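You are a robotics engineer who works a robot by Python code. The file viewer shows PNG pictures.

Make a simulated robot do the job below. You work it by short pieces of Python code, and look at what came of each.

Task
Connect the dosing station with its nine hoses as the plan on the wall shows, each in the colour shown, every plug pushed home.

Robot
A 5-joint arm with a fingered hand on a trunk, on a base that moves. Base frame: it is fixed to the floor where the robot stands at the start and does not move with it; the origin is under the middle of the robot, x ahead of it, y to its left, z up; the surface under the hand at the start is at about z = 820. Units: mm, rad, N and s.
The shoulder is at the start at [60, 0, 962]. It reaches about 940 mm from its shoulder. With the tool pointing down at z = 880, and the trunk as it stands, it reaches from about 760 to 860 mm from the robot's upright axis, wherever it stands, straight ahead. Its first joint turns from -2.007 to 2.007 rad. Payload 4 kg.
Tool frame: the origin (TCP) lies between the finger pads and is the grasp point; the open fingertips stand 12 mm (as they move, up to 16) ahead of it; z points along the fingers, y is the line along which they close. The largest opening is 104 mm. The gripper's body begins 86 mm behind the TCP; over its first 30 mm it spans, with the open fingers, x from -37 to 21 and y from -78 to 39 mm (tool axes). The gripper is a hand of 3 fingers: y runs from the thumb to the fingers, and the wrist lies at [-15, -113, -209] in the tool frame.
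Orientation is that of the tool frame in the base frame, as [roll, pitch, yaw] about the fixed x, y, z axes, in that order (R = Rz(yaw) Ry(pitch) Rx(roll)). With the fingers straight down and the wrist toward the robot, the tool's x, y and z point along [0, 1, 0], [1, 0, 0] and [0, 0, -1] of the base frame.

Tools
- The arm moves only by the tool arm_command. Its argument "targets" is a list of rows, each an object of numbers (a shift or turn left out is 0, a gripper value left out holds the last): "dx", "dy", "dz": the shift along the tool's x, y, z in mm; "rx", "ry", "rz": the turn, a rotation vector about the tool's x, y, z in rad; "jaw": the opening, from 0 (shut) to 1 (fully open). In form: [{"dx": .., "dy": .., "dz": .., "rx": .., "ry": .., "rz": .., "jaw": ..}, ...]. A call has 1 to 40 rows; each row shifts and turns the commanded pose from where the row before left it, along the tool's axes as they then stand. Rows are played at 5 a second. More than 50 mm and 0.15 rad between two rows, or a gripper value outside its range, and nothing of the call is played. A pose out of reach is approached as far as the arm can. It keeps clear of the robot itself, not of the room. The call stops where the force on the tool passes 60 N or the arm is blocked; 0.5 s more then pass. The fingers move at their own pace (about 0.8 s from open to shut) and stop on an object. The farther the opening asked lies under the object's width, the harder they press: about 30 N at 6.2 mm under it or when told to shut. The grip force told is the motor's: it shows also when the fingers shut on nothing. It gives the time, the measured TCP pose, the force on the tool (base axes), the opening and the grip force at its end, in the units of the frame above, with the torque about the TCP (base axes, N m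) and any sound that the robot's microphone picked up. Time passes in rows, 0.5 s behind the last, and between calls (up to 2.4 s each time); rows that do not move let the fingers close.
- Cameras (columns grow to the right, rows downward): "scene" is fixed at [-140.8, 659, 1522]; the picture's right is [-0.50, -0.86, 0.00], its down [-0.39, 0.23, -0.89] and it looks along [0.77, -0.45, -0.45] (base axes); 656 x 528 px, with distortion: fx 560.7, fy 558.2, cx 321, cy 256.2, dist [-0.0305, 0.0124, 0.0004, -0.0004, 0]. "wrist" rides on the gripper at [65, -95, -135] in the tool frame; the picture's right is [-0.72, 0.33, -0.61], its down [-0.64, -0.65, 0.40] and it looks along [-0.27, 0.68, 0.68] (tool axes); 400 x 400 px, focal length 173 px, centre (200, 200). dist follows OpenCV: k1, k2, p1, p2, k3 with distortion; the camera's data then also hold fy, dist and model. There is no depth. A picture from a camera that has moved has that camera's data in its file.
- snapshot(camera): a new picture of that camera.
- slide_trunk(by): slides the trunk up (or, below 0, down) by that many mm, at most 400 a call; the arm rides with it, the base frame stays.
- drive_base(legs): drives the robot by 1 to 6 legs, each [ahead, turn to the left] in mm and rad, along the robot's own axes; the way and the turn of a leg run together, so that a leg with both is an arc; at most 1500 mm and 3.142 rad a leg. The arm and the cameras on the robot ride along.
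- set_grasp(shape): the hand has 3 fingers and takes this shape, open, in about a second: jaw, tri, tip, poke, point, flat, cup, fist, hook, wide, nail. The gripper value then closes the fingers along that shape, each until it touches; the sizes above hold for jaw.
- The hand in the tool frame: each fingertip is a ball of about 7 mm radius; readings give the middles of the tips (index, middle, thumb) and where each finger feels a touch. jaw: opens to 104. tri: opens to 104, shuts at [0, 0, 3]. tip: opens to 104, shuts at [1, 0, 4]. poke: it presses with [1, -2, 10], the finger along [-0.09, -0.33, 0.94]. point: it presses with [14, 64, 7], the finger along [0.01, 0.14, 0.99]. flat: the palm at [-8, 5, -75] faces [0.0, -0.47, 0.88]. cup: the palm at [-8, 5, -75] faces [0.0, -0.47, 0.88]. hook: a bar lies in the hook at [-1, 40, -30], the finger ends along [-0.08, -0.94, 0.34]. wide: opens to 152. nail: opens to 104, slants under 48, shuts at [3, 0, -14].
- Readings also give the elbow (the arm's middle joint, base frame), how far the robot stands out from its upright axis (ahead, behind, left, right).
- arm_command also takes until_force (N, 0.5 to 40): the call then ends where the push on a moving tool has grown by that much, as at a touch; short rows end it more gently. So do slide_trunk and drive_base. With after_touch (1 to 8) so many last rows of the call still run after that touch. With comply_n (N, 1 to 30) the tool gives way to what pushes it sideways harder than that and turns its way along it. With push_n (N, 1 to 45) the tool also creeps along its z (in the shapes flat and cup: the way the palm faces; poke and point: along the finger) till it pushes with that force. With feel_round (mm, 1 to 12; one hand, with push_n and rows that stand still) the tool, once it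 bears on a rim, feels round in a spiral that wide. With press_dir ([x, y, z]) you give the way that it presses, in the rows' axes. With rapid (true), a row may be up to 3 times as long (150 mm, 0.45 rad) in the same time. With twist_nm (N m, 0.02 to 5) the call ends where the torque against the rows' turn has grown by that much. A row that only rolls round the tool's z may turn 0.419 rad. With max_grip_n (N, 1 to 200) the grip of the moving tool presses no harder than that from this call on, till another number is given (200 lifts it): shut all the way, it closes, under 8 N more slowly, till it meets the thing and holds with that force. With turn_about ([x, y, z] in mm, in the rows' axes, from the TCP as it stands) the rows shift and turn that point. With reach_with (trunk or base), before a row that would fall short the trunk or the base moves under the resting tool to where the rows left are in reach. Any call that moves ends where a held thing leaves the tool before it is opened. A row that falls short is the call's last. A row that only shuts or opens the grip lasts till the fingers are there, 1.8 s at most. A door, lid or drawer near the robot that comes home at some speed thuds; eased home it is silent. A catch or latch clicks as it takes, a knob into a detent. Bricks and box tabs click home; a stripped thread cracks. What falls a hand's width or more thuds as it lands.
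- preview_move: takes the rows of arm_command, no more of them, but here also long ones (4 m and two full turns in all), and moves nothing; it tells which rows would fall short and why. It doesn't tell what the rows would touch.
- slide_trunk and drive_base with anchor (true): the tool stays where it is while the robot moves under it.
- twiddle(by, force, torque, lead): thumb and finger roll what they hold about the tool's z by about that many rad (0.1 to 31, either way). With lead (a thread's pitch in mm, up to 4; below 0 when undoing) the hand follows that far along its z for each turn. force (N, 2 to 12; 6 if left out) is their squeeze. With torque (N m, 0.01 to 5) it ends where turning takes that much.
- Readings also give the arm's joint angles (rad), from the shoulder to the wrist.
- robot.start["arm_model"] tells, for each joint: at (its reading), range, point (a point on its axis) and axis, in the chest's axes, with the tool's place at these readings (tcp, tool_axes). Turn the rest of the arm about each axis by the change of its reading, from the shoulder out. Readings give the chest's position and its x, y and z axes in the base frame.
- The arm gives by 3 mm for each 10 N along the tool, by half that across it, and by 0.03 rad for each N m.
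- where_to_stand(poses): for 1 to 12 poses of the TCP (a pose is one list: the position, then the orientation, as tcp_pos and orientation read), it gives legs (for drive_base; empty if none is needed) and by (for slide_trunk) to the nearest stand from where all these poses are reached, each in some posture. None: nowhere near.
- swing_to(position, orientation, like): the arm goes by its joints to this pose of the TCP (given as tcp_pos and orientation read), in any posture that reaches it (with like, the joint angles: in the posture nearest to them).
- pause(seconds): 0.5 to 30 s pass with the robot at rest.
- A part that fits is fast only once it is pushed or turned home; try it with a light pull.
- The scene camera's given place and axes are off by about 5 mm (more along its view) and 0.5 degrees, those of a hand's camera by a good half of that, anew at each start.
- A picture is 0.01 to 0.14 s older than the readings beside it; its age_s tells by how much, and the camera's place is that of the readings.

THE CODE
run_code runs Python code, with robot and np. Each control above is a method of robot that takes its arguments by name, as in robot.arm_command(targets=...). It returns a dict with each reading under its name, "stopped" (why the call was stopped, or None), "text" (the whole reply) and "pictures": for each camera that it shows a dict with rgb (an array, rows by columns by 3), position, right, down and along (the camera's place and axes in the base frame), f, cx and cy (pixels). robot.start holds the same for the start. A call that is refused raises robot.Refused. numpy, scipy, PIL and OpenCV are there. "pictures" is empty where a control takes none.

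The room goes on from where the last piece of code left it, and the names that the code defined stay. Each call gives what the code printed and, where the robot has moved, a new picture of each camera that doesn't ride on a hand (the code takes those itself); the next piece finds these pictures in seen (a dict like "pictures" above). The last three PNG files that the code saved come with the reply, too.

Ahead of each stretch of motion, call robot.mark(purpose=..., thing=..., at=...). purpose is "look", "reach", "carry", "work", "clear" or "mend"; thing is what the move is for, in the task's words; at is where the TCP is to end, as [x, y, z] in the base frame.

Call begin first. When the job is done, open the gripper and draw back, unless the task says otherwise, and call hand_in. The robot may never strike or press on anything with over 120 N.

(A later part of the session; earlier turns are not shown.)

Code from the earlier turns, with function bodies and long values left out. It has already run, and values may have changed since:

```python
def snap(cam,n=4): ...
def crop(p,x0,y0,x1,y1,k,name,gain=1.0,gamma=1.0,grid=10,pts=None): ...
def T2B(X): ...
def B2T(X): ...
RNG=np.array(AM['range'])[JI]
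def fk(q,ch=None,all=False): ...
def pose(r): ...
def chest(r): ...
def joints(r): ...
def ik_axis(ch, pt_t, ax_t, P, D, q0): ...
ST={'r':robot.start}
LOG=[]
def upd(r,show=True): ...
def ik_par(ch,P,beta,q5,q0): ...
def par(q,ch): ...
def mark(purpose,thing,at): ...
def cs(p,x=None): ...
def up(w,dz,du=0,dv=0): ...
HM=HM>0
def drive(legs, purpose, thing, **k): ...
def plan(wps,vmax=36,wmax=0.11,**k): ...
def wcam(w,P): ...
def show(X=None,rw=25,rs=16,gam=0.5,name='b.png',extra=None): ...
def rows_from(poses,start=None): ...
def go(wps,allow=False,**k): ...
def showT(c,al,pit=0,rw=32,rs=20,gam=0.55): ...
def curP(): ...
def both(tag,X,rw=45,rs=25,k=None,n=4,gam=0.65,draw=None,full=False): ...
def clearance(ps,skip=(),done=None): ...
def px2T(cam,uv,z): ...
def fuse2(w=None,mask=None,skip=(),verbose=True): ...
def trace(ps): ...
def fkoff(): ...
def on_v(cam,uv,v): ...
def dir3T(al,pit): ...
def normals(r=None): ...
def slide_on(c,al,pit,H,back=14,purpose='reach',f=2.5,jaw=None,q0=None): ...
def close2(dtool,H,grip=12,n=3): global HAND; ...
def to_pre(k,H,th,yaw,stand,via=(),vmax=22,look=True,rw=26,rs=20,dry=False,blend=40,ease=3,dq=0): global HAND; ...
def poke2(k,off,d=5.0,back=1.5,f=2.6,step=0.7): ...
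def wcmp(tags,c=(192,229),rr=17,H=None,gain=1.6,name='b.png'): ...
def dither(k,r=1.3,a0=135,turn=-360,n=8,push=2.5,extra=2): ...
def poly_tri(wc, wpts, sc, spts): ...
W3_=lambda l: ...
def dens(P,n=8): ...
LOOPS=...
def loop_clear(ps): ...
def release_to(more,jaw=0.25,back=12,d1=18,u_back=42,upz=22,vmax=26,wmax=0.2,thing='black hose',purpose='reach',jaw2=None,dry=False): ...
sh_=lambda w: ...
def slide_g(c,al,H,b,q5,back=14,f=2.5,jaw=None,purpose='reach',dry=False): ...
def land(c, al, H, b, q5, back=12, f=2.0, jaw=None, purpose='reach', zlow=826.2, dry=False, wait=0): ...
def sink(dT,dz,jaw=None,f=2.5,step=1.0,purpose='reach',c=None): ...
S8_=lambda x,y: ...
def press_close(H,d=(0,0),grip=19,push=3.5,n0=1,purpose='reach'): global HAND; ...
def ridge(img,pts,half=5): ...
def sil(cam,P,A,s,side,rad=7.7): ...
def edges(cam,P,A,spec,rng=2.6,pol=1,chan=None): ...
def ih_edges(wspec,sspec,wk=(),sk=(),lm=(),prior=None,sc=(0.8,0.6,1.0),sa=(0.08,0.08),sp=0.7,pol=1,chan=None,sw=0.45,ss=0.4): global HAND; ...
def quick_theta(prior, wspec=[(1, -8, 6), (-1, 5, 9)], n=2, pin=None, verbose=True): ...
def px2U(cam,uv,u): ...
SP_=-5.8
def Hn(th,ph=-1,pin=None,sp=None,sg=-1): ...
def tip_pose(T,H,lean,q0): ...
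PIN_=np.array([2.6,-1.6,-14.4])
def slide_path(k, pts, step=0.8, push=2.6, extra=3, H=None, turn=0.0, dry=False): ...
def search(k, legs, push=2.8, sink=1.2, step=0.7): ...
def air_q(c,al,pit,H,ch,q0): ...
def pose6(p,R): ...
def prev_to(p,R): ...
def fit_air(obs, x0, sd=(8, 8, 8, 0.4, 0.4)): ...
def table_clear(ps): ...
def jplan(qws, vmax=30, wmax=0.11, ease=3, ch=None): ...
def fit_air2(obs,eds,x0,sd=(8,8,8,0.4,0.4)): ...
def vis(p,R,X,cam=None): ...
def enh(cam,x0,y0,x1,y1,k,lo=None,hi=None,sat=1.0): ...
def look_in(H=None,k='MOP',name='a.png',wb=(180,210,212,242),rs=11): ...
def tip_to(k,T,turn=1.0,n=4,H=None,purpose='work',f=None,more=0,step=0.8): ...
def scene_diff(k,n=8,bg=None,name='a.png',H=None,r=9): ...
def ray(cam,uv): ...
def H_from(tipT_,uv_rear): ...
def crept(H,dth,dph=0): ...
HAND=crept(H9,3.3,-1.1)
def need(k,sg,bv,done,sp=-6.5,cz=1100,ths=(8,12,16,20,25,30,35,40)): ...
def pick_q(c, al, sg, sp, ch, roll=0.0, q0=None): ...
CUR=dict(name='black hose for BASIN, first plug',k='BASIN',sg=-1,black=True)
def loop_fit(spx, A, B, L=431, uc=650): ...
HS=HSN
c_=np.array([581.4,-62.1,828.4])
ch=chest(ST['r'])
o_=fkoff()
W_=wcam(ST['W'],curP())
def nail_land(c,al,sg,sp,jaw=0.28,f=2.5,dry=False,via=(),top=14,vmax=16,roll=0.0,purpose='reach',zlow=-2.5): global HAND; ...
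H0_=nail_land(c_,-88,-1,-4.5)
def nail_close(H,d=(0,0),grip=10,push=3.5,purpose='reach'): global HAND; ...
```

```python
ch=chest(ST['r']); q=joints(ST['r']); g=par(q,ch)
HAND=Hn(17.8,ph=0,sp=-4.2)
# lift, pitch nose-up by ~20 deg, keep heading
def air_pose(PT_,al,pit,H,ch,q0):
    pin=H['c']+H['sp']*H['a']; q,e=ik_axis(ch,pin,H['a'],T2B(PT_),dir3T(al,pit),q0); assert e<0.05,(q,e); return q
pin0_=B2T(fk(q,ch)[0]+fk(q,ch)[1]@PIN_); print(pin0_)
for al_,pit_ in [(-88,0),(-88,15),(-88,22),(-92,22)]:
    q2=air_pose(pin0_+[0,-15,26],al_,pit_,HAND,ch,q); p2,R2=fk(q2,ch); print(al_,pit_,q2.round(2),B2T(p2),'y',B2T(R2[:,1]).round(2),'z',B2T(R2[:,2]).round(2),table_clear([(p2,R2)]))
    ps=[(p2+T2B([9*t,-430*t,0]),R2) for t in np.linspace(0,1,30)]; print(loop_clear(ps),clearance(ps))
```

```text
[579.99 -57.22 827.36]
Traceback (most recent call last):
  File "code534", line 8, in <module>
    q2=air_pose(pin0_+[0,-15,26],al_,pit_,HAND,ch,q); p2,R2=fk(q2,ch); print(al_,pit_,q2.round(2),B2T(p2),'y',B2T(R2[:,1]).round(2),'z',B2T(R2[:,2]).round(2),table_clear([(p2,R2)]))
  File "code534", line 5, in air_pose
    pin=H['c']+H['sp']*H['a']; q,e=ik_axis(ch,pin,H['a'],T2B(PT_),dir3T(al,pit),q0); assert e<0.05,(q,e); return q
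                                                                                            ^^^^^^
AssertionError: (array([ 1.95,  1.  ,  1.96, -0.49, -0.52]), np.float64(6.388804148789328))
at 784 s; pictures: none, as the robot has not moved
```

```python
for al_,pit_ in [(-88,0),(-88,15),(-88,22),(-92,22),(-84,22)]:
    try: q2=air_pose(pin0_+[0,2,26],al_,pit_,HAND,ch,q)
    except AssertionError as e: print(al_,pit_,e); continue
    p2,R2=fk(q2,ch); print(al_,pit_,q2.round(2),B2T(p2),'y',B2T(R2[:,1]).round(2),'z',B2T(R2[:,2]).round(2),table_clear([(p2,R2)]))
    ps=[(p2+T2B([9*t,-430*t,0]),R2) for t in np.linspace(0,1,30)]; print(loop_clear(ps),clearance(ps))
print(RNG)
```

```text
-88 0 [ 1.94  1.    2.   -0.58 -0.48] [581.95 -62.04 840.46] y [1.   0.03 0.01] z [ 0.02 -0.31 -0.95] (25.6, 8, 0)
{'D-MOP': (-5.4, 4, 14)} {}
-88 15 [ 1.93  1.23  2.07 -1.38 -0.58] [587.41 -64.44 844.6 ] y [0.89 0.14 0.42] z [ 0.43 -0.5  -0.75] (12.2, 9, 0)
{'D-MOP': (8.9, 4, 15)} {}
-88 22 [ 1.93  1.31  2.03 -1.55 -0.66] [588.42 -65.14 846.47] y [0.85 0.22 0.48] z [ 0.51 -0.57 -0.64] (9.4, 9, 0)
{'D-MOP': (12.7, 4, 16)} {}
-92 22 [ 1.93  1.4   1.98 -1.72 -0.61] [589.23 -65.23 847.76] y [0.77 0.22 0.6 ] z [ 0.6  -0.58 -0.56] (-7.4, 16, 0)
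{'D-MOP': (18.2, 4, 16)} {}
-84 22 [ 1.92  1.24  2.06 -1.39 -0.71] [587.65 -65.06 845.53] y [0.9  0.24 0.37] z [ 0.44 -0.57 -0.7 ] (13.8, 9, 0)
{'D-MOP': (8.5, 4, 16)} {}
[[-1.95  1.95]
 [-0.31  2.71]
 [ 0.03  2.57]
 [-2.01  2.01]
 [-3.    3.  ]]
at 784 s; pictures: none, as the robot has not moved
```

```python
def pin_par(PT_,b,q5,ch,q0,pin=None):
    pin=PIN_ if pin is None else pin; P=T2B(PT_); q=q0.copy(); q[4]=q5; q[3]=b-q[1]-q[2]
    for it in range(4):
        R=fk(q,ch)[1]; q,e=ik_par(ch,P-R@pin,b,q5,q)
    assert e<0.1,(q,e); return q
print(g[3:],LOOPS['D-MOP'].round(0).tolist())
for u_,z_ in ((588,860),(595,880)):
  for b_,q5_ in [(2.44,-0.85),(2.1,-0.7),(1.9,-0.6),(1.9,-0.8),(1.7,-0.6),(1.7,-0.8)]:
    q2=pin_par([u_,-55,z_],b_,q5_,ch,q); p2,R2=fk(q2,ch); a_=B2T(R2@HAND['a'])
    ps=[(p2+T2B([9*t,-430*t,0]),R2) for t in np.linspace(0,1,44)]
    print(u_,z_,b_,q5_,q2.round(2),'al',np.degrees(np.arctan2(a_[1],a_[0])).round(0),'pit',np.degrees(np.arcsin(a_[2])).round(0),table_clear([(p2,R2)]),loop_clear(ps))
```

```text
[ 2.44 -0.49] [[737.0, -118.0, 880.0], [713.0, -126.0, 877.0], [701.0, -132.0, 871.0], [689.0, -140.0, 866.0], [678.0, -150.0, 862.0], [667.0, -161.0, 859.0], [657.0, -173.0, 856.0], [647.0, -186.0, 854.0], [639.0, -200.0, 855.0], [634.0, -214.0, 859.0], [632.0, -229.0, 866.0], [632.0, -243.0, 875.0], [633.0, -257.0, 885.0], [634.0, -270.0, 895.0], [636.0, -283.0, 905.0], [638.0, -296.0, 915.0], [642.0, -309.0, 926.0], [646.0, -321.0, 937.0], [651.0, -333.0, 949.0], [656.0, -345.0, 960.0], [661.0, -358.0, 972.0], [668.0, -371.0, 983.0], [678.0, -383.0, 994.0], [693.0, -391.0, 1004.0], [712.0, -396.0, 1010.0], [735.0, -397.0, 1010.0]]
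588 860 2.44 -0.85 [ 1.91  0.99  1.98 -0.53 -0.85] al -70.0 pit 11.0 (31.5, 0, 0) {'D-MOP': (-10.3, 4, 22)}
588 860 2.1 -0.7 [ 1.92  1.11  2.07 -1.08 -0.7 ] al -81.0 pit 17.0 (26.3, 9, 0) {'D-MOP': (-4.1, 4, 23)}
588 860 1.9 -0.6 [ 1.92  1.22  2.06 -1.38 -0.6 ] al -87.0 pit 17.0 (18.4, 9, 0) {'D-MOP': (1.8, 4, 24)}
588 860 1.9 -0.8 [ 1.91  1.23  2.06 -1.38 -0.8 ] al -81.0 pit 27.0 (21.5, 9, 0) {'D-MOP': (1.8, 4, 24)}
588 860 1.7 -0.6 [ 1.92  1.35  2.   -1.65 -0.6 ] al -91.0 pit 21.0 (7.0, 16, 0) {'D-MOP': (9.5, 4, 24)}
588 860 1.7 -0.8 [ 1.91  1.36  1.99 -1.65 -0.8 ] al -87.0 pit 31.0 (-2.4, 16, 0) {'D-MOP': (7.6, 4, 24)}
595 880 2.44 -0.85 [ 1.91  0.94  1.99 -0.49 -0.85] al -69.0 pit 11.0 (51.5, 0, 0) {'D-MOP': (-7.9, 4, 25)}
595 880 2.1 -0.7 [ 1.91  1.05  2.09 -1.04 -0.7 ] al -81.0 pit 17.0 (46.3, 9, 0) {'D-MOP': (-6.5, 4, 26)}
595 880 1.9 -0.6 [ 1.92  1.16  2.08 -1.35 -0.6 ] al -87.0 pit 17.0 (38.4, 9, 0) {'D-MOP': (-1.1, 4, 27)}
595 880 1.9 -0.8 [ 1.91  1.16  2.08 -1.35 -0.8 ] al -81.0 pit 27.0 (41.5, 9, 0) {'D-MOP': (-2.2, 4, 26)}
595 880 1.7 -0.6 [ 1.92  1.29  2.03 -1.62 -0.6 ] al -91.0 pit 21.0 (27.0, 16, 0) {'D-MOP': (5.9, 4, 27)}
595 880 1.7 -0.8 [ 1.91  1.29  2.03 -1.62 -0.8 ] al -87.0 pit 31.0 (17.6, 16, 0) {'D-MOP': (4.3, 4, 26)}
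at 784 s; pictures: none, as the robot has not moved
```

```python
for k_,L_ in LOOPS.items(): print(k_,L_[::2].round(0).astype(int).tolist())
S_=cs(snap('scene',6))
crop(S_,150,330,440,470,6,'a.png',gamma=0.9,grid=20)
b1_=px2T(S_,np.array([(400,890),(450,862),(500,833),(540,806),(580,789),(620,776),(660,762),(700,745),(750,720)])/2-0.25,822.5); print(b1_.round(0))
b2_=px2T(S_,np.array([(610,817),(650,792),(690,766),(720,748),(760,737),(800,728)])/2-0.25,822.5); print(b2_.round(0))
```

```text
blue [[740, 52, 966], [729, 52, 965], [717, 51, 964], [706, 51, 963], [700, 51, 963], [687, 48, 958], [674, 45, 954], [661, 42, 949], [654, 41, 947], [644, 40, 940], [635, 39, 933], [625, 38, 926], [620, 38, 922], [615, 40, 916], [610, 41, 910], [605, 43, 904], [602, 44, 901], [603, 51, 895], [604, 59, 889], [605, 66, 883], [606, 70, 880], [613, 81, 876], [620, 93, 871], [627, 104, 867], [630, 110, 865], [636, 119, 863], [643, 128, 862], [649, 137, 860], [652, 142, 859], [661, 159, 866], [670, 176, 874], [679, 193, 881]]
yellow [[740, 52, 880], [728, 52, 878], [716, 53, 875], [704, 53, 873], [698, 53, 872], [684, 57, 870], [670, 61, 867], [656, 65, 865], [649, 67, 864], [639, 74, 863], [628, 81, 863], [618, 88, 862], [613, 92, 862], [608, 102, 861], [604, 112, 860], [599, 122, 859], [597, 127, 858], [600, 148, 857], [604, 169, 857], [607, 190, 856], [609, 201, 856], [618, 214, 858], [627, 227, 859], [636, 240, 861], [640, 247, 862], [650, 262, 868], [660, 277, 873], [670, 292, 879]]
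red [[740, 122, 966], [729, 126, 964], [717, 129, 963], [706, 133, 961], [700, 135, 960], [693, 148, 956], [686, 161, 951], [679, 174, 947], [675, 180, 945], [675, 214, 936], [675, 249, 928], [675, 283, 919], [675, 300, 915], [679, 337, 909], [684, 374, 904], [688, 411, 898]]
D-MOP [[737, -118, 880], [701, -132, 871], [678, -150, 862], [657, -173, 856], [639, -200, 855], [632, -229, 866], [633, -257, 885], [636, -283, 905], [642, -309, 926], [651, -333, 949], [661, -358, 972], [678, -383, 994], [712, -396, 1010]]
[[618. 392. 822.]
 [620. 343. 822.]
 [623. 290. 822.]
 [629. 243. 822.]
 [625. 201. 822.]
 [616. 161. 823.]
 [607. 118. 822.]
 [602.  71. 822.]
 [600.   6. 822.]]
[[577. 203. 822.]
 [580. 153. 823.]
 [584. 100. 822.]
 [586.  59. 822.]
 [573.  17. 822.]
 [558. -24. 822.]]
at 784 s; pictures: a.png
```

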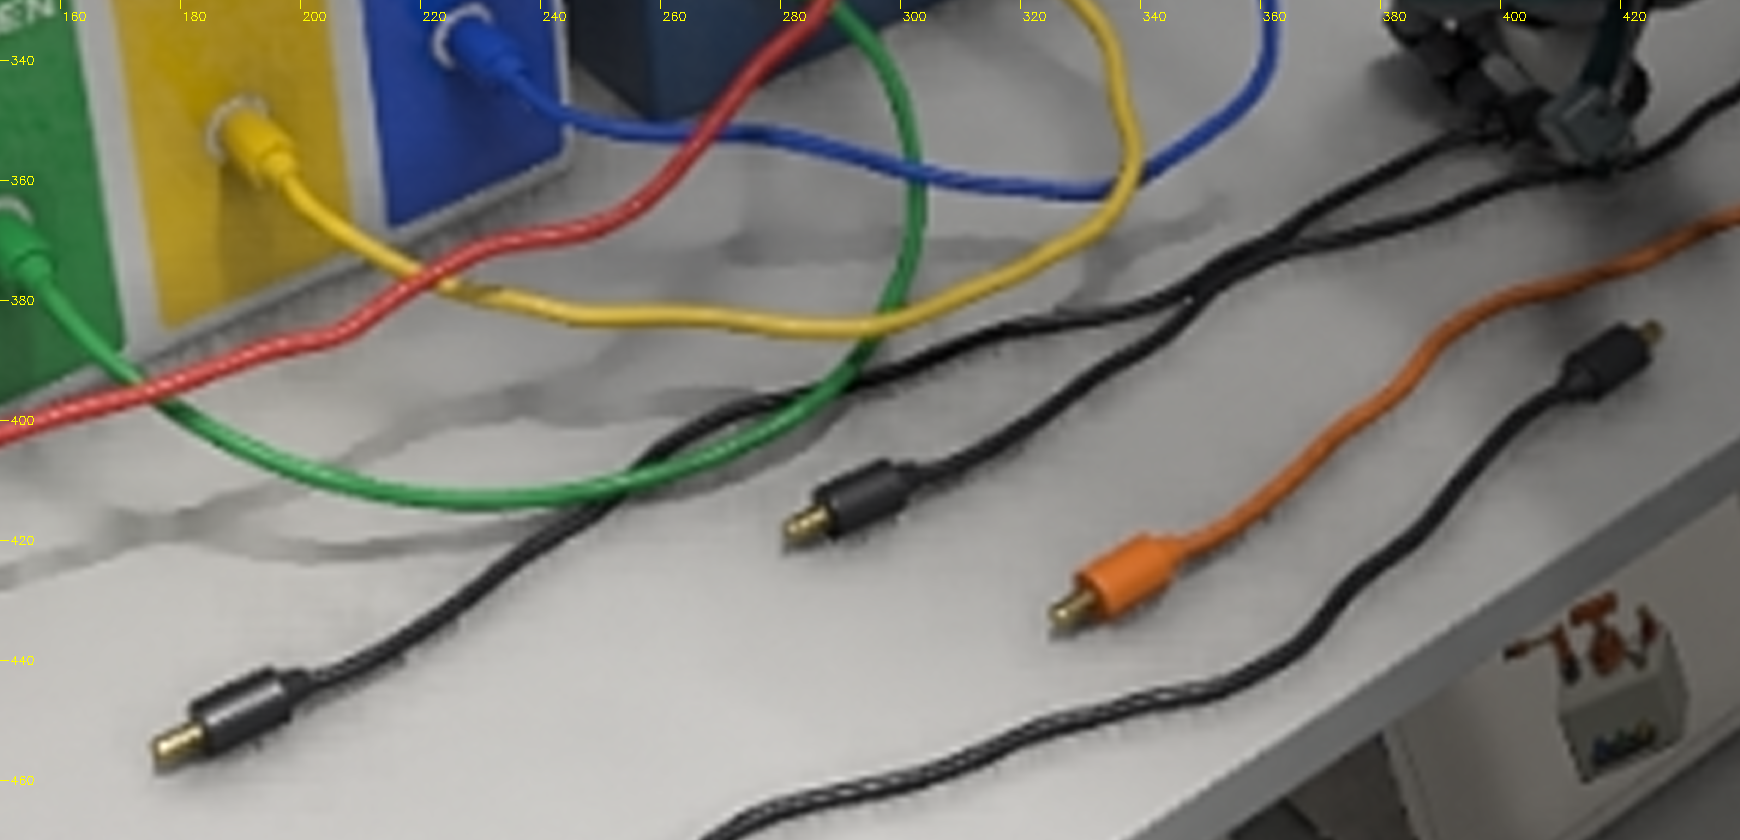

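```python
q2=pin_par([570,-55,865],2.0,-0.78,ch,q); p2,R2=fk(q2,ch); a_=B2T(R2@HAND['a'])
ps=[(p2+T2B([9*t,-430*t,0]),R2) for t in np.linspace(0,1,44)]
print(q2.round(2),'al',np.degrees(np.arctan2(a_[1],a_[0])).round(0),'pit',np.degrees(np.arcsin(a_[2])).round(0),table_clear([(p2,R2)]),loop_clear(ps))
g2=par(q2,ch); w1=up(g,11,-1,0.5); w1[3]-=0.04; w1[4]-=0.04
qs,ps=plan([w1,g2],vmax=10,wmax=0.09,blend=8,ease=2); print(len(qs),table_clear(ps[1:]),max(x[0] for x in qs)); trace(ps)
mark('carry',CUR['name'],p2); r=go([w1,g2],vmax=10,wmax=0.09,blend=8,ease=2); normals()
both('lifted',pose(r)[0],n=8); fuse2(mask=HM); H1_=quick_theta(dict(HAND)); HAND=H1_; show(rw=28,rs=16)
```

```text
[ 1.92  1.15  2.13 -1.28 -0.78] al -80.0 pit 23.0 (29.3, 9, 0) {'D-MOP': (16.8, 4, 25)}
8 (9.5, 8, 0) 1.9401430057752667
[[582, -64, 817, -87, 1], [581, -64, 825, -86, 3], [580, -64, 832, -84, 7], [579, -64, 838, -82, 10], [579, -64, 844, -81, 14], [578, -65, 850, -81, 18], [577, -65, 855, -80, 22], [577, -65, 857, -80, 23]]
8 rows max 7.8 0.09 every row is in reach
t 786.4 stop None tcpT [576.95 -65.64 854.4 ] F_T [ 0.1  -0.02  0.1 ] Tq [-0.01  0.01 -0.02] w 11.1 gf 4.1 tips [[2.9, 12.3, -12.7], [-9.3, -3.2, -57.3], [2.6, -15.1, -15.2]] q [ 1.93  1.16  2.12 -1.28 -0.78] base [96.29 57.24] 91.1 cz 1239.1 {'touch': [[4.3, 7.7, -13.0], None, [2.0, -8.5, -14.0]], "joints allow a turn about the tool's z of": [0.0, 0.0]}
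  err [-0.11 -0.74 -2.3 ] [ 4.9  1.5 -1.2]
normals [[1.4, -4.6, -0.3], None, [-0.6, 6.6, 1.2]]
fuse ['WATER', 'C', 'BASIN', '3', '4', '1', '2', 'MOP'] shift [ 0.32 -0.8   0.54] res/sg [ 1.  -0.1  0.8 -0.1  0.1 -0.4 -0.6 -0.4  0.2  0.3 -0.4  0.  -0.5  1.9 -0.3  0.2] vs reading [ 0.35 -0.52  0.99] [('3', [0.7, -0.3], 9.6), ('4', [1.1, -0.7], 17.6), ('1', [0.9, -0.2], 13.8), ('2', [1.9, -0.2], 16.3), ('MOP', [0.9, -0.2], 4.9)]
theta 27.3 phi -0.9 pinch [  2.6  -1.6 -14.3] tip [-21.6  -2.   -1.9] rms 1.0
at 790 s; pictures: scene, b.png
```

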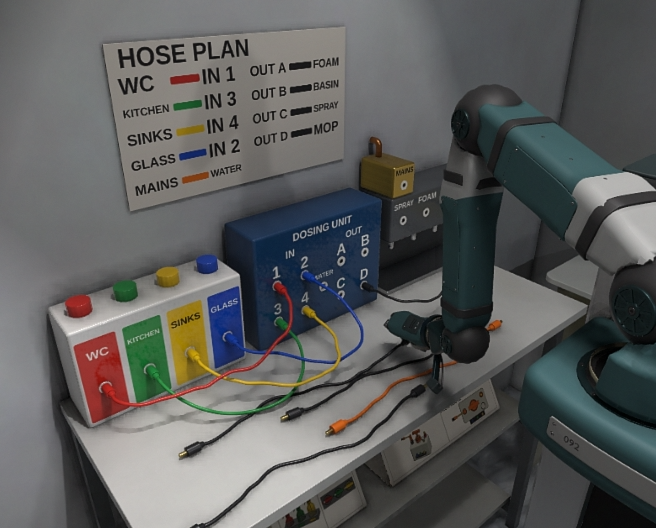

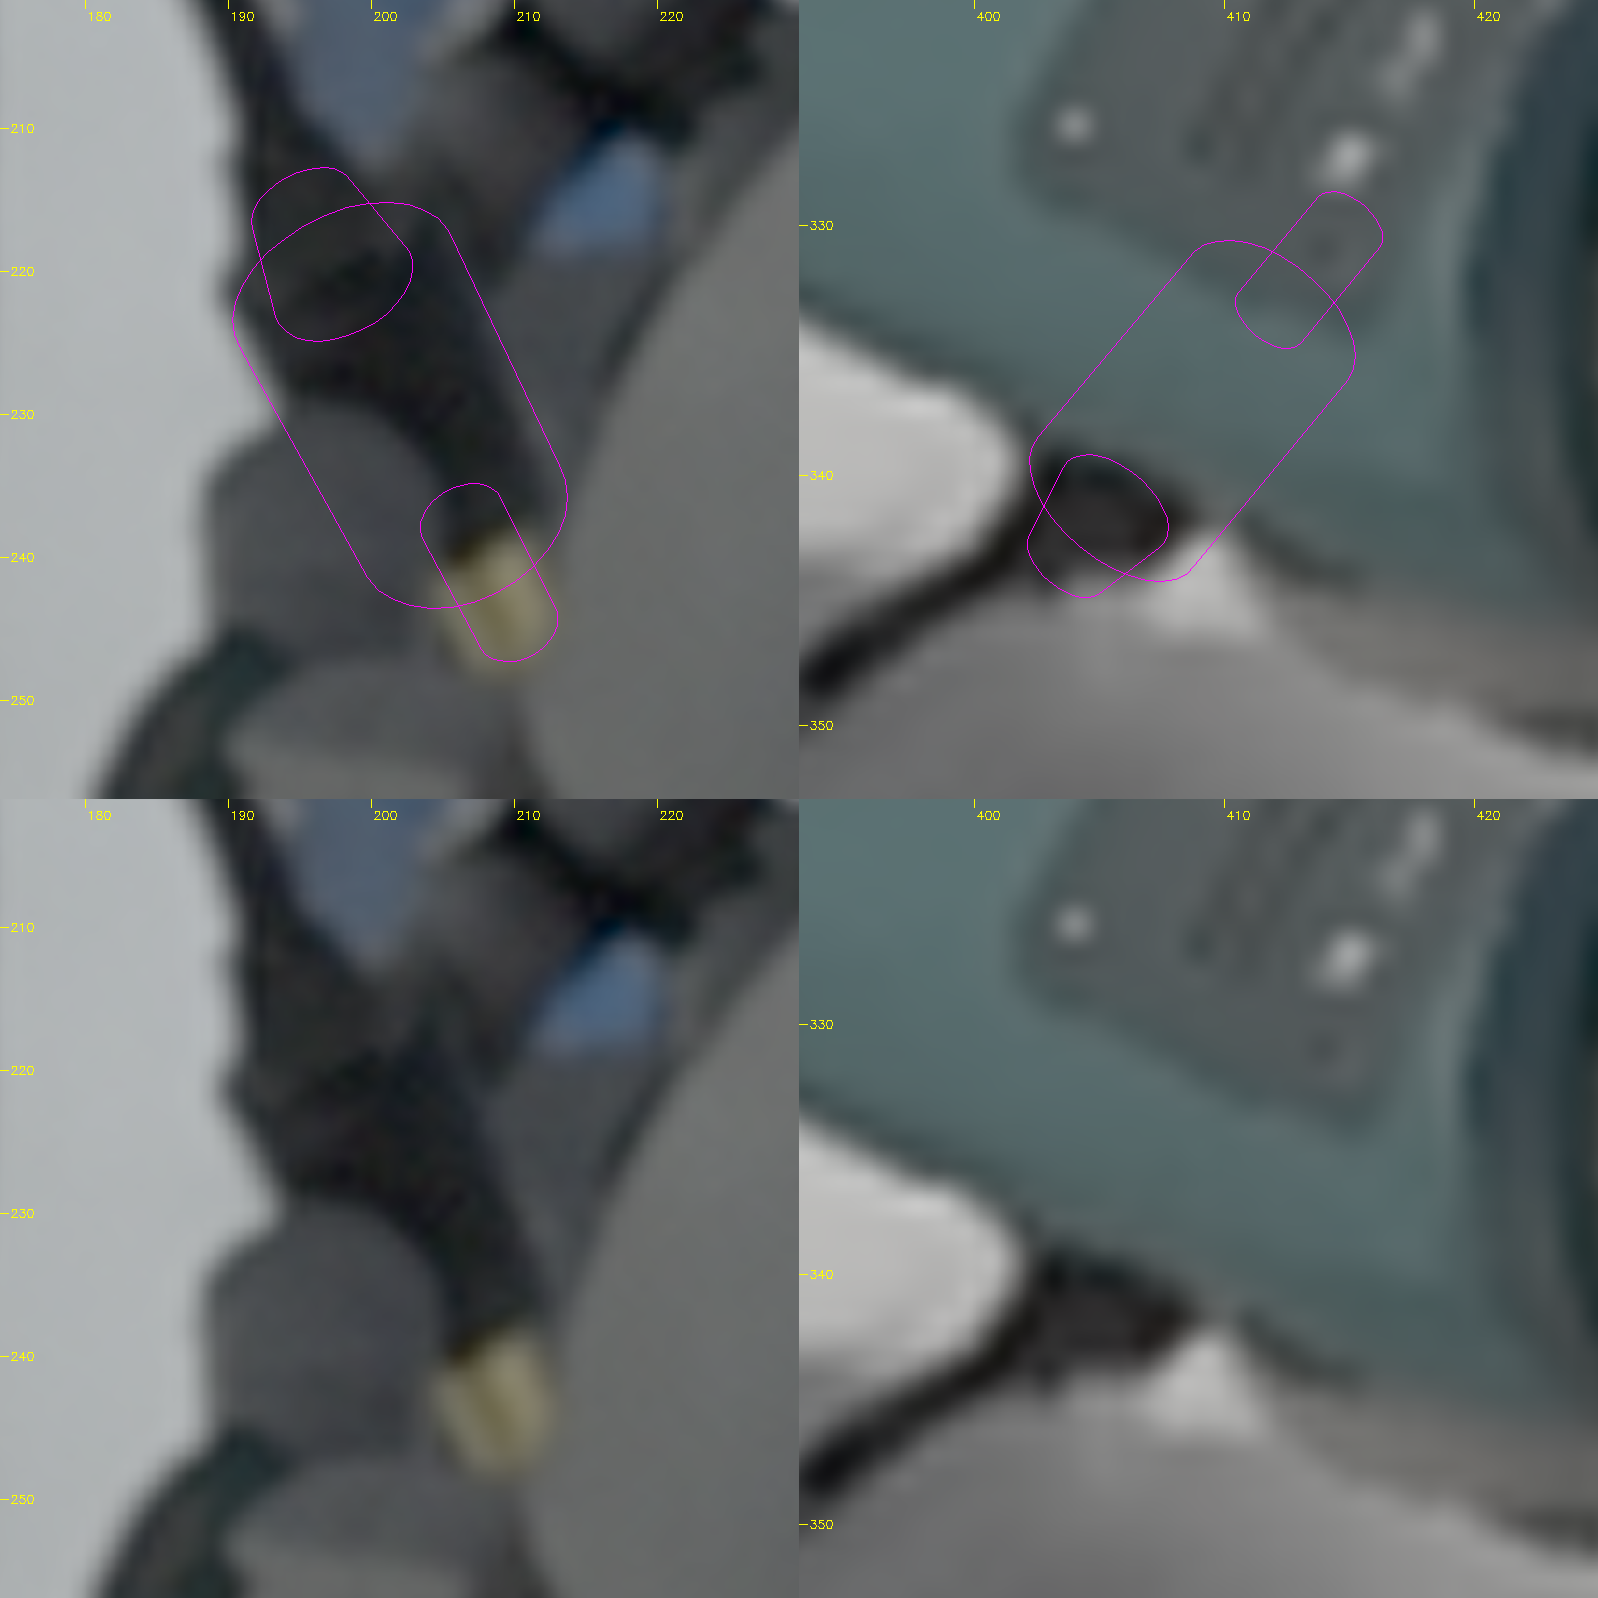

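```python
for L in LOG:
    if L.get('shape')=='nail' and L['width']<16 and L['t']>480: print(L['t'],L['width'],L['gripper_force'],L['fingertips'][0],L['fingertips'][2],B2T(L['tcp_pos']).round(0),B2T(L['force']).round(1))
p_,R_=curP(); X=B2T(p_+HS[:,:3]@R_.T); print(np.c_[X,HS[:,3],X[:,2]-HS[:,3]-819.8].round(0))
```

```text
640.1 12.0 10.6 [3.2, 12.0, -14.7] [3.7, -14.9, -14.4] [ 665. -488.  812.] [1.1 1.  3.1]
642.8 11.1 10.0 [3.2, 12.0, -14.7] [2.1, -13.7, -14.9] [ 679. -473.  905.] [-0.4  0.1  0. ]
647.0 10.7 10.5 [3.2, 12.0, -14.7] [2.4, -14.9, -14.4] [ 721. -490.  994.] [ 0.5  1.  -0.1]
661.7 8.6 17.7 [11.4, 9.3, -15.2] [-0.9, -13.0, -14.8] [ 721. -490.  994.] [-0.5 -0.3  0.3]
663.9 9.5 18.1 [3.1, 10.6, -14.0] [5.3, -15.8, -14.5] [ 721. -490.  994.] [-0.6 -0.3 -0.3]
664.7 9.5 18.2 [3.1, 10.6, -14.0] [5.3, -15.8, -14.5] [ 721. -490.  994.] [ 0.8 -0.  -0.3]
665.4 9.4 11.1 [4.3, 10.3, -14.3] [3.8, -14.8, -14.1] [ 721. -490.  994.] [-0.9  0.9  0.8]
670.6 7.6 9.8 [3.2, 9.0, -13.8] [1.8, -12.1, -15.1] [ 753. -462.  945.] [-0.9 -0.7 -3.3]
675.6 7.3 9.9 [3.4, 9.4, -13.2] [1.6, -13.2, -14.9] [ 711. -398.  831.] [-0.4 -0.5  0.2]
679.9 7.3 10.3 [2.9, 10.0, -13.2] [2.9, -14.6, -15.2] [ 708. -394.  817.] [-0.2 -0.2  0.9]
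681.0 14.2 0.1 [3.3, 13.1, -13.3] [2.1, -17.4, -14.8] [ 708. -394.  817.] [-1.2 -0.4  1.5]
687.5 12.3 9.9 [3.1, 12.6, -13.7] [3.3, -13.0, -15.5] [ 712. -399.  818.] [0.5 1.2 4.3]
691.6 11.0 4.8 [3.3, 12.3, -14.1] [1.9, -12.8, -15.6] [ 713. -124.  869.] [-1.7 -0.3 -0.5]
693.7 10.9 4.3 [3.3, 12.3, -14.1] [2.6, -14.0, -15.3] [ 709. -125.  877.] [-1.  -0.6  0.3]
696.5 10.5 4.4 [3.3, 12.3, -14.1] [2.6, -14.0, -15.3] [ 719. -128.  870.] [-0.5 -0.7  0.1]
698.8 10.2 6.7 [2.9, 10.9, -13.4] [2.6, -14.0, -15.3] [ 735. -127.  871.] [-1.8 -0.4 -0.2]
700.7 9.9 10.1 [2.9, 10.9, -13.4] [3.8, -13.5, -14.8] [ 734. -123.  867.] [-3.5 -0.5 -0.5]
703.0 8.9 9.7 [3.2, 11.1, -13.3] [1.9, -13.1, -14.8] [ 734. -127.  867.] [-1.7 -0.  -1.4]
704.5 9.6 8.2 [3.3, 11.9, -12.3] [1.9, -13.1, -14.8] [ 735. -129.  868.] [-1.6 -0.7 -2.3]
705.9 9.7 9.9 [3.3, 11.9, -12.3] [1.9, -13.1, -14.8] [ 736. -129.  869.] [-2.3  0.8 -2.2]
708.4 9.7 9.7 [2.7, 11.8, -14.4] [3.1, -12.7, -14.6] [ 737. -126.  866.] [-0.7 -0.6 -1.3]
710.0 9.7 10.0 [2.7, 11.8, -14.4] [3.1, -12.7, -14.6] [ 738. -125.  868.] [-1.1 -1.5 -0.8]
711.6 9.0 9.8 [4.1, 10.8, -13.8] [5.2, -12.9, -15.7] [ 742. -124.  867.] [-3.1 -0.9  0.4]
712.5 8.7 14.1 [2.9, 11.2, -12.9] [5.2, -12.9, -15.7] [ 743. -124.  869.] [-2.5 -2.6 -0.1]
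714.3 8.6 21.6 [3.2, 9.5, -14.4] [7.9, -11.5, -16.8] [ 752. -121.  867.] [-25.2  -5.4  -0.4]
784.3 12.0 9.6 [2.0, 11.9, -13.9] [1.9, -14.9, -15.0] [581. -64. 816.] [-1.8  0.1  4.2]
786.4 11.1 4.1 [2.9, 12.3, -12.7] [2.6, -15.1, -15.2] [577. -66. 854.] [ 0.1 -0.   0.1]
[[582. -52. 866.   7.  39.]
 [566. -53. 886.   9.  57.]
 [592. -39. 877.   9.  48.]
 [585. -46. 896.  10.  66.]
 [600. -24. 891.  10.  61.]
 [584. -36. 910.  10.  81.]
 [577.  -7. 907.  12.  75.]
 [578. -28. 924.  13.  91.]
 [558. -59. 859.   8.  32.]
 [534. -62. 857.  10.  27.]
 [526. -46. 875.  12.  43.]
 [529. -32. 892.  19.  54.]
 [530. -17. 929.  23.  86.]
 [507. -15. 933.  24.  89.]
 [558. -17. 927.  21.  86.]
 [394.  13. 985.  42. 124.]
 [427.  40. 887.  15.  52.]
 [435.  24. 910.   8.  83.]
 [431.  22. 948.   3. 125.]
 [435.  26. 953.   3. 130.]
 [439.  28. 960.   3. 137.]
 [442.  27. 967.   3. 144.]
 [445.  25. 974.   3. 151.]
 [447.  21. 980.   3. 158.]
 [448.  16. 986.   3. 163.]
 [447.   9. 990.   3. 167.]
 [446.   2. 993.   3. 170.]
 [444.  -5. 994.   3. 171.]
 [441. -12. 993.   3. 170.]
 [437. -19. 990.   3. 167.]
 [434. -24. 986.   3. 163.]
 [430. -28. 980.   3. 157.]
 [426. -29. 973.   3. 151.]
 [422. -29. 966.   3. 144.]
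 [420. -27. 959.   3. 136.]
 [418. -23. 953.   3. 130.]
 [417. -18. 947.   3. 124.]
 [417. -11. 943.   3. 120.]
 [418.  -4. 940.   3. 117.]
 [420.   4. 939.   3. 117.]
 [423.  11. 940.   3. 118.]
 [427.  17. 943.   3. 120.]
 [461.  12. 933.   3. 110.]
 [465.  15. 938.   3. 116.]
 [469.  17. 945.   3. 122.]
 [472.  17. 952.   3. 129.]
 [475.  15. 959.   3. 136.]
 [477.  11. 966.   3. 143.]
 [478.   6. 971.   3. 148.]
 [477.  -1. 976.   3. 153.]
 [476.  -8. 978.   3. 155.]
 [474. -16. 979.   3. 156.]
 [471. -23. 978.   3. 155.]
 [467. -29. 975.   3. 153.]
 [464. -34. 971.   3. 148.]
 [460. -38. 965.   3. 142.]
 [456. -40. 959.   3. 136.]
 [452. -40. 952.   3. 129.]
 [450. -38. 945.   3. 122.]
 [448. -34. 938.   3. 115.]
 [447. -28. 932.   3. 110.]
 [447. -22. 928.   3. 105.]
 [448. -14. 926.   3. 103.]
 [450.  -7. 925.   3. 102.]
 [453.   0. 926.   3. 103.]
 [457.   7. 928.   3. 106.]
 [475.   2. 930.   3. 107.]
 [478.   5. 934.   3. 112.]
 [481.   7. 940.   3. 117.]
 [484.   7. 945.   3. 123.]
 [486.   5. 951.   3. 128.]
 [488.   2. 956.   3. 133.]
 [488.  -3. 961.   3. 138.]
 [488.  -8. 964.   3. 141.]
 [487. -14. 966.   3. 143.]
 [485. -20. 967.   3. 144.]
 [483. -25. 966.   3. 143.]
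 [480. -30. 964.   3. 141.]
 [477. -35. 960.   3. 138.]
 [474. -37. 956.   3. 133.]
 [471. -39. 951.   3. 128.]
 [468. -39. 945.   3. 122.]
 [466. -37. 939.   3. 117.]
 [464. -34. 934.   3. 111.]
 [464. -30. 930.   3. 107.]
 [464. -24. 926.   3. 103.]
 [465. -19. 924.   3. 101.]
 [467. -13. 923.   3. 101.]
 [469.  -7. 924.   3. 101.]
 [472.  -2. 926.   3. 104.]]
at 790 s; pictures: none, as the robot has not moved
```

```python
g=par(joints(ST['r']),ch); qs,ps=plan([up(g,4)],vmax=3,ease=1.2); rows=rows_from(ps); rows[0]['jaw']=0.0
mark('carry',CUR['name'],ps[-1][0]); r=upd(robot.arm_command(targets=rows,max_grip_n=11)); normals()
both('lifted',pose(r)[0],n=8); fuse2(mask=HM); H1_=quick_theta(dict(HAND)); HAND=H1_; show(rw=28,rs=16)
```

```text
t 791.1 stop None tcpT [576.68 -66.1  858.4 ] F_T [ 1.31 -0.71  0.6 ] Tq [ 0.    0.02 -0.03] w 11.1 gf 5.2 tips [[2.9, 12.3, -12.7], [-9.3, -3.2, -57.3], [2.6, -15.1, -15.2]] q [ 1.93  1.14  2.13 -1.27 -0.78] base [96.29 57.24] 91.1 cz 1239.1 {'touch': [[4.0, 6.5, -13.6], None, [1.9, -9.4, -13.1]], "joints allow a turn about the tool's z of": [0.0, 0.0]}
normals [[1.1, -5.8, -0.9], None, [-0.7, 5.7, 2.1]]
fuse ['WATER', 'C', 'BASIN', '3', '4', '1', '2', 'MOP'] shift [0.84 0.3  0.53] res/sg [ 1.2 -0.5  0.7 -0.2 -0.2 -0.4 -0.5 -0.3  0.4 -0.3 -0.3  0.9 -0.6  0.4 -0.5  0. ] vs reading [ 0.89 -0.69  0.93] [('3', [-0.5, -0.4], 9.5), ('4', [-0.6, -0.9], 20.5), ('1', [0.2, -0.3], 13.3), ('2', [-0.2, -0.1], 18.1), ('MOP', [-1.6, 0.6], 4.3)]
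theta 27.9 phi -1.2 pinch [  2.6  -1.8 -13. ] tip [-21.4  -2.3  -0.2] rms 1.1
at 795 s; pictures: scene, b.png
```

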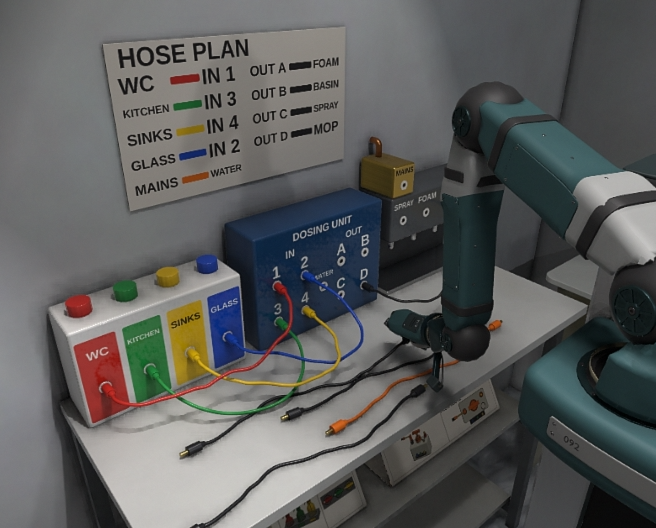

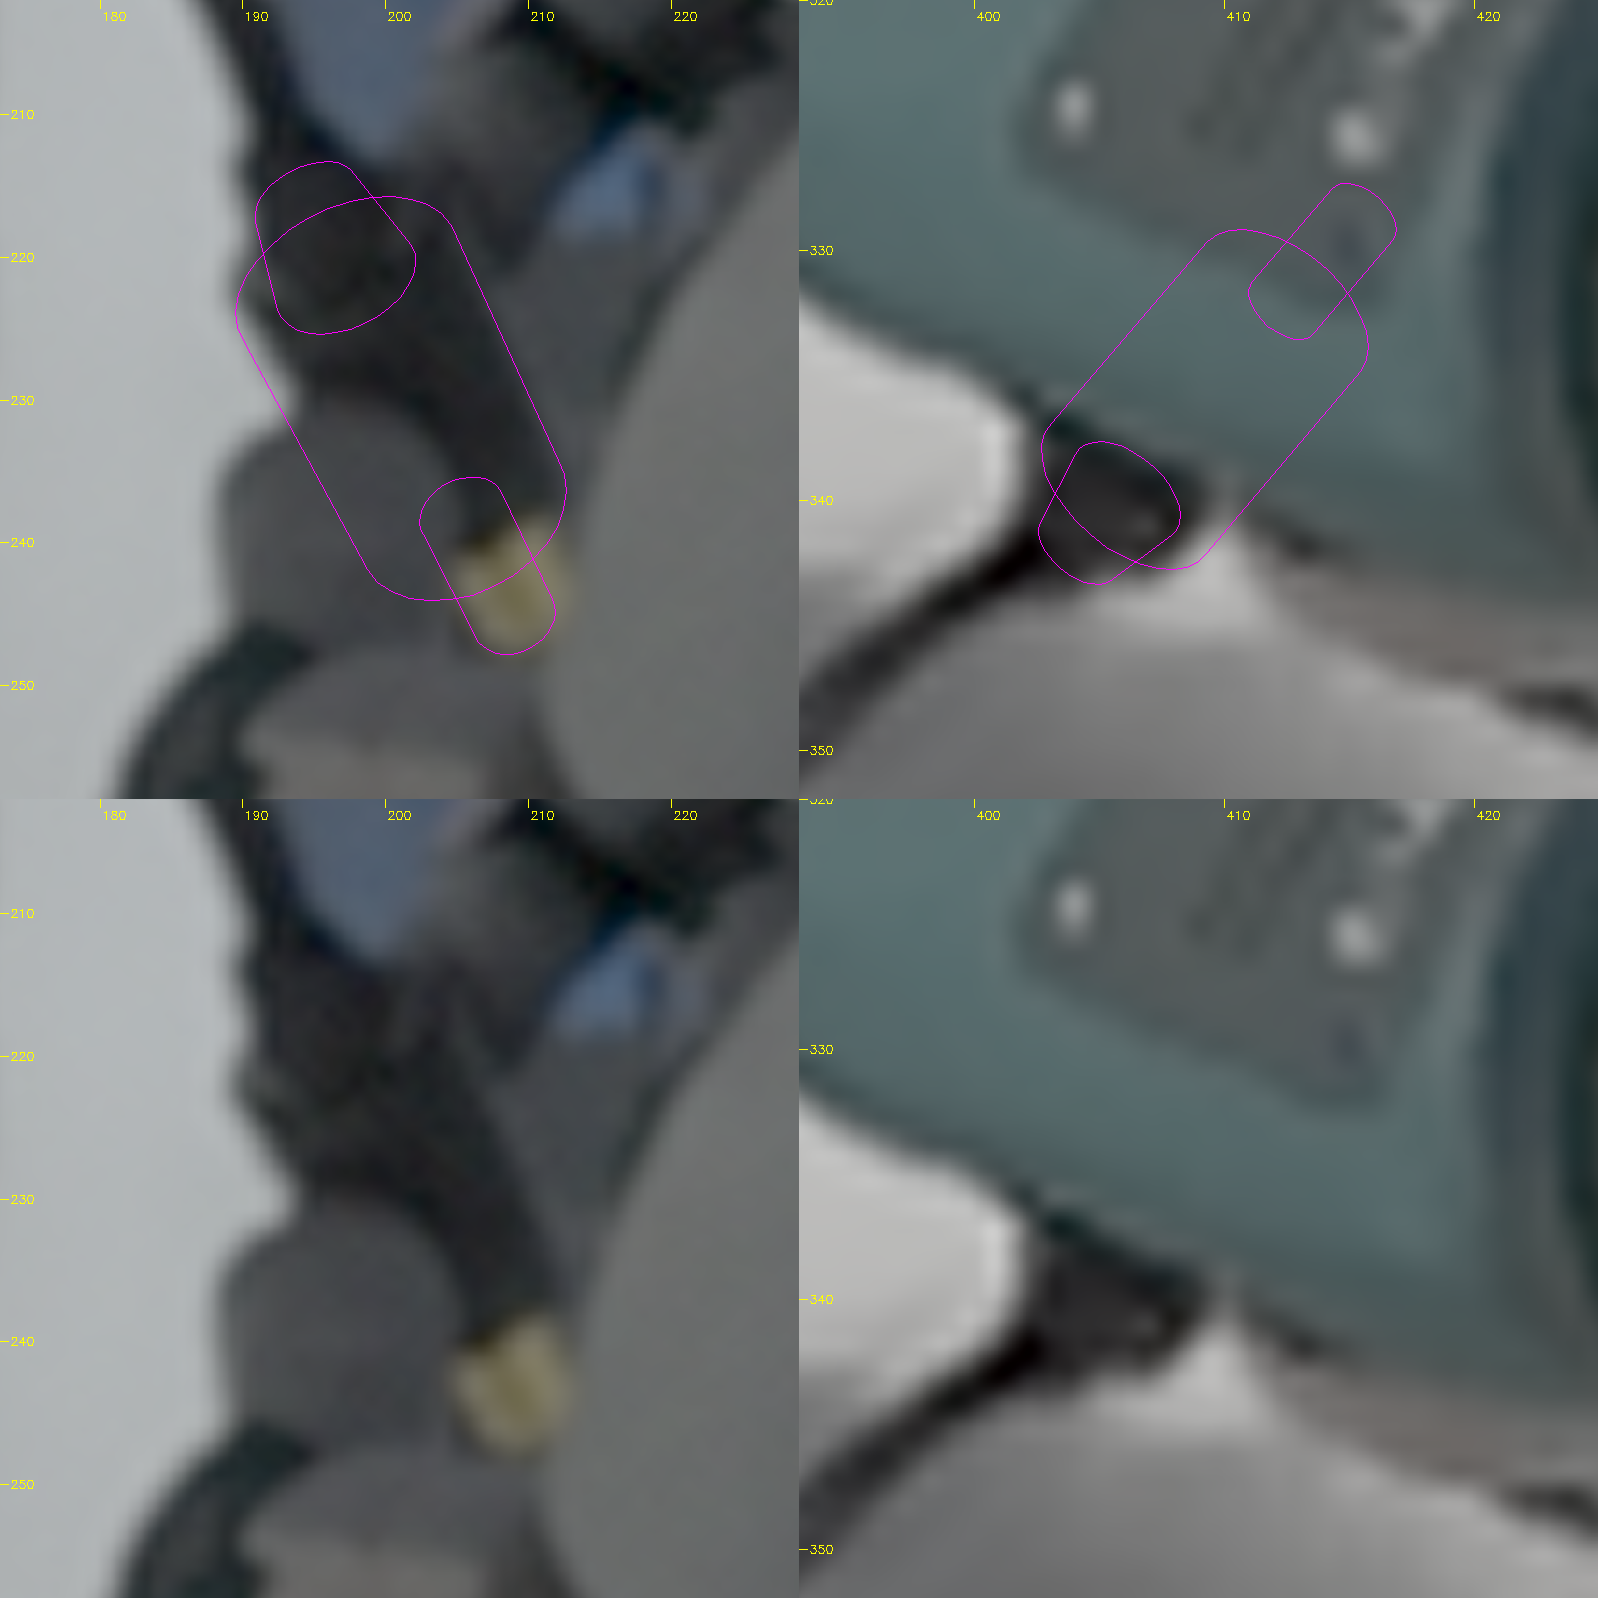

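```python
r=drive([[-427,0]],'carry',CUR['name']+' to BASIN'); normals()
both('dragged',pose(r)[0],n=3,full=True); fuse2(mask=HM); H1_=quick_theta(dict(HAND)); HAND=H1_; show(rw=28,rs=16)
```

```text
t 797.8 stop None tcpT [ 582.95 -496.83  859.6 ] F_T [ 0.18 -0.13  0.5 ] Tq [-0.01 -0.04  0.01] w 11.1 gf 5.1 tips [[2.9, 12.3, -12.7], [-9.3, -3.2, -57.3], [2.3, -15.0, -14.8]] q [ 1.93  1.14  2.13 -1.27 -0.78] base [ 103.85 -376.32] 90.7 cz 1238.7 {'touch': [[2.9, 7.3, -14.0], None, [1.7, -10.2, -14.2]]}
planned [ 107.32 -370.63   91.17 1239.1 ] got [ 105.44 -372.62   90.76 1238.7 ]
normals [[0.0, -5.0, -1.3], None, [-0.6, 4.8, 0.6]]
fuse ['FOAM', 'BASIN', 'MOP'] shift [ 0.13 -0.07  0.26] res/sg [ 0.5  0.2 -0.2 -0.8 -0.1  0.8] vs reading [ 0.38 -0.88  0.11] [('MOP', [0.6, -0.3], 8.8)]
theta 24.5 phi -1.0 pinch [  2.6  -1.8 -13.2] tip [-22.1  -2.2  -1.9] rms 2.5
at 798 s; pictures: scene, a.png, b.png
```

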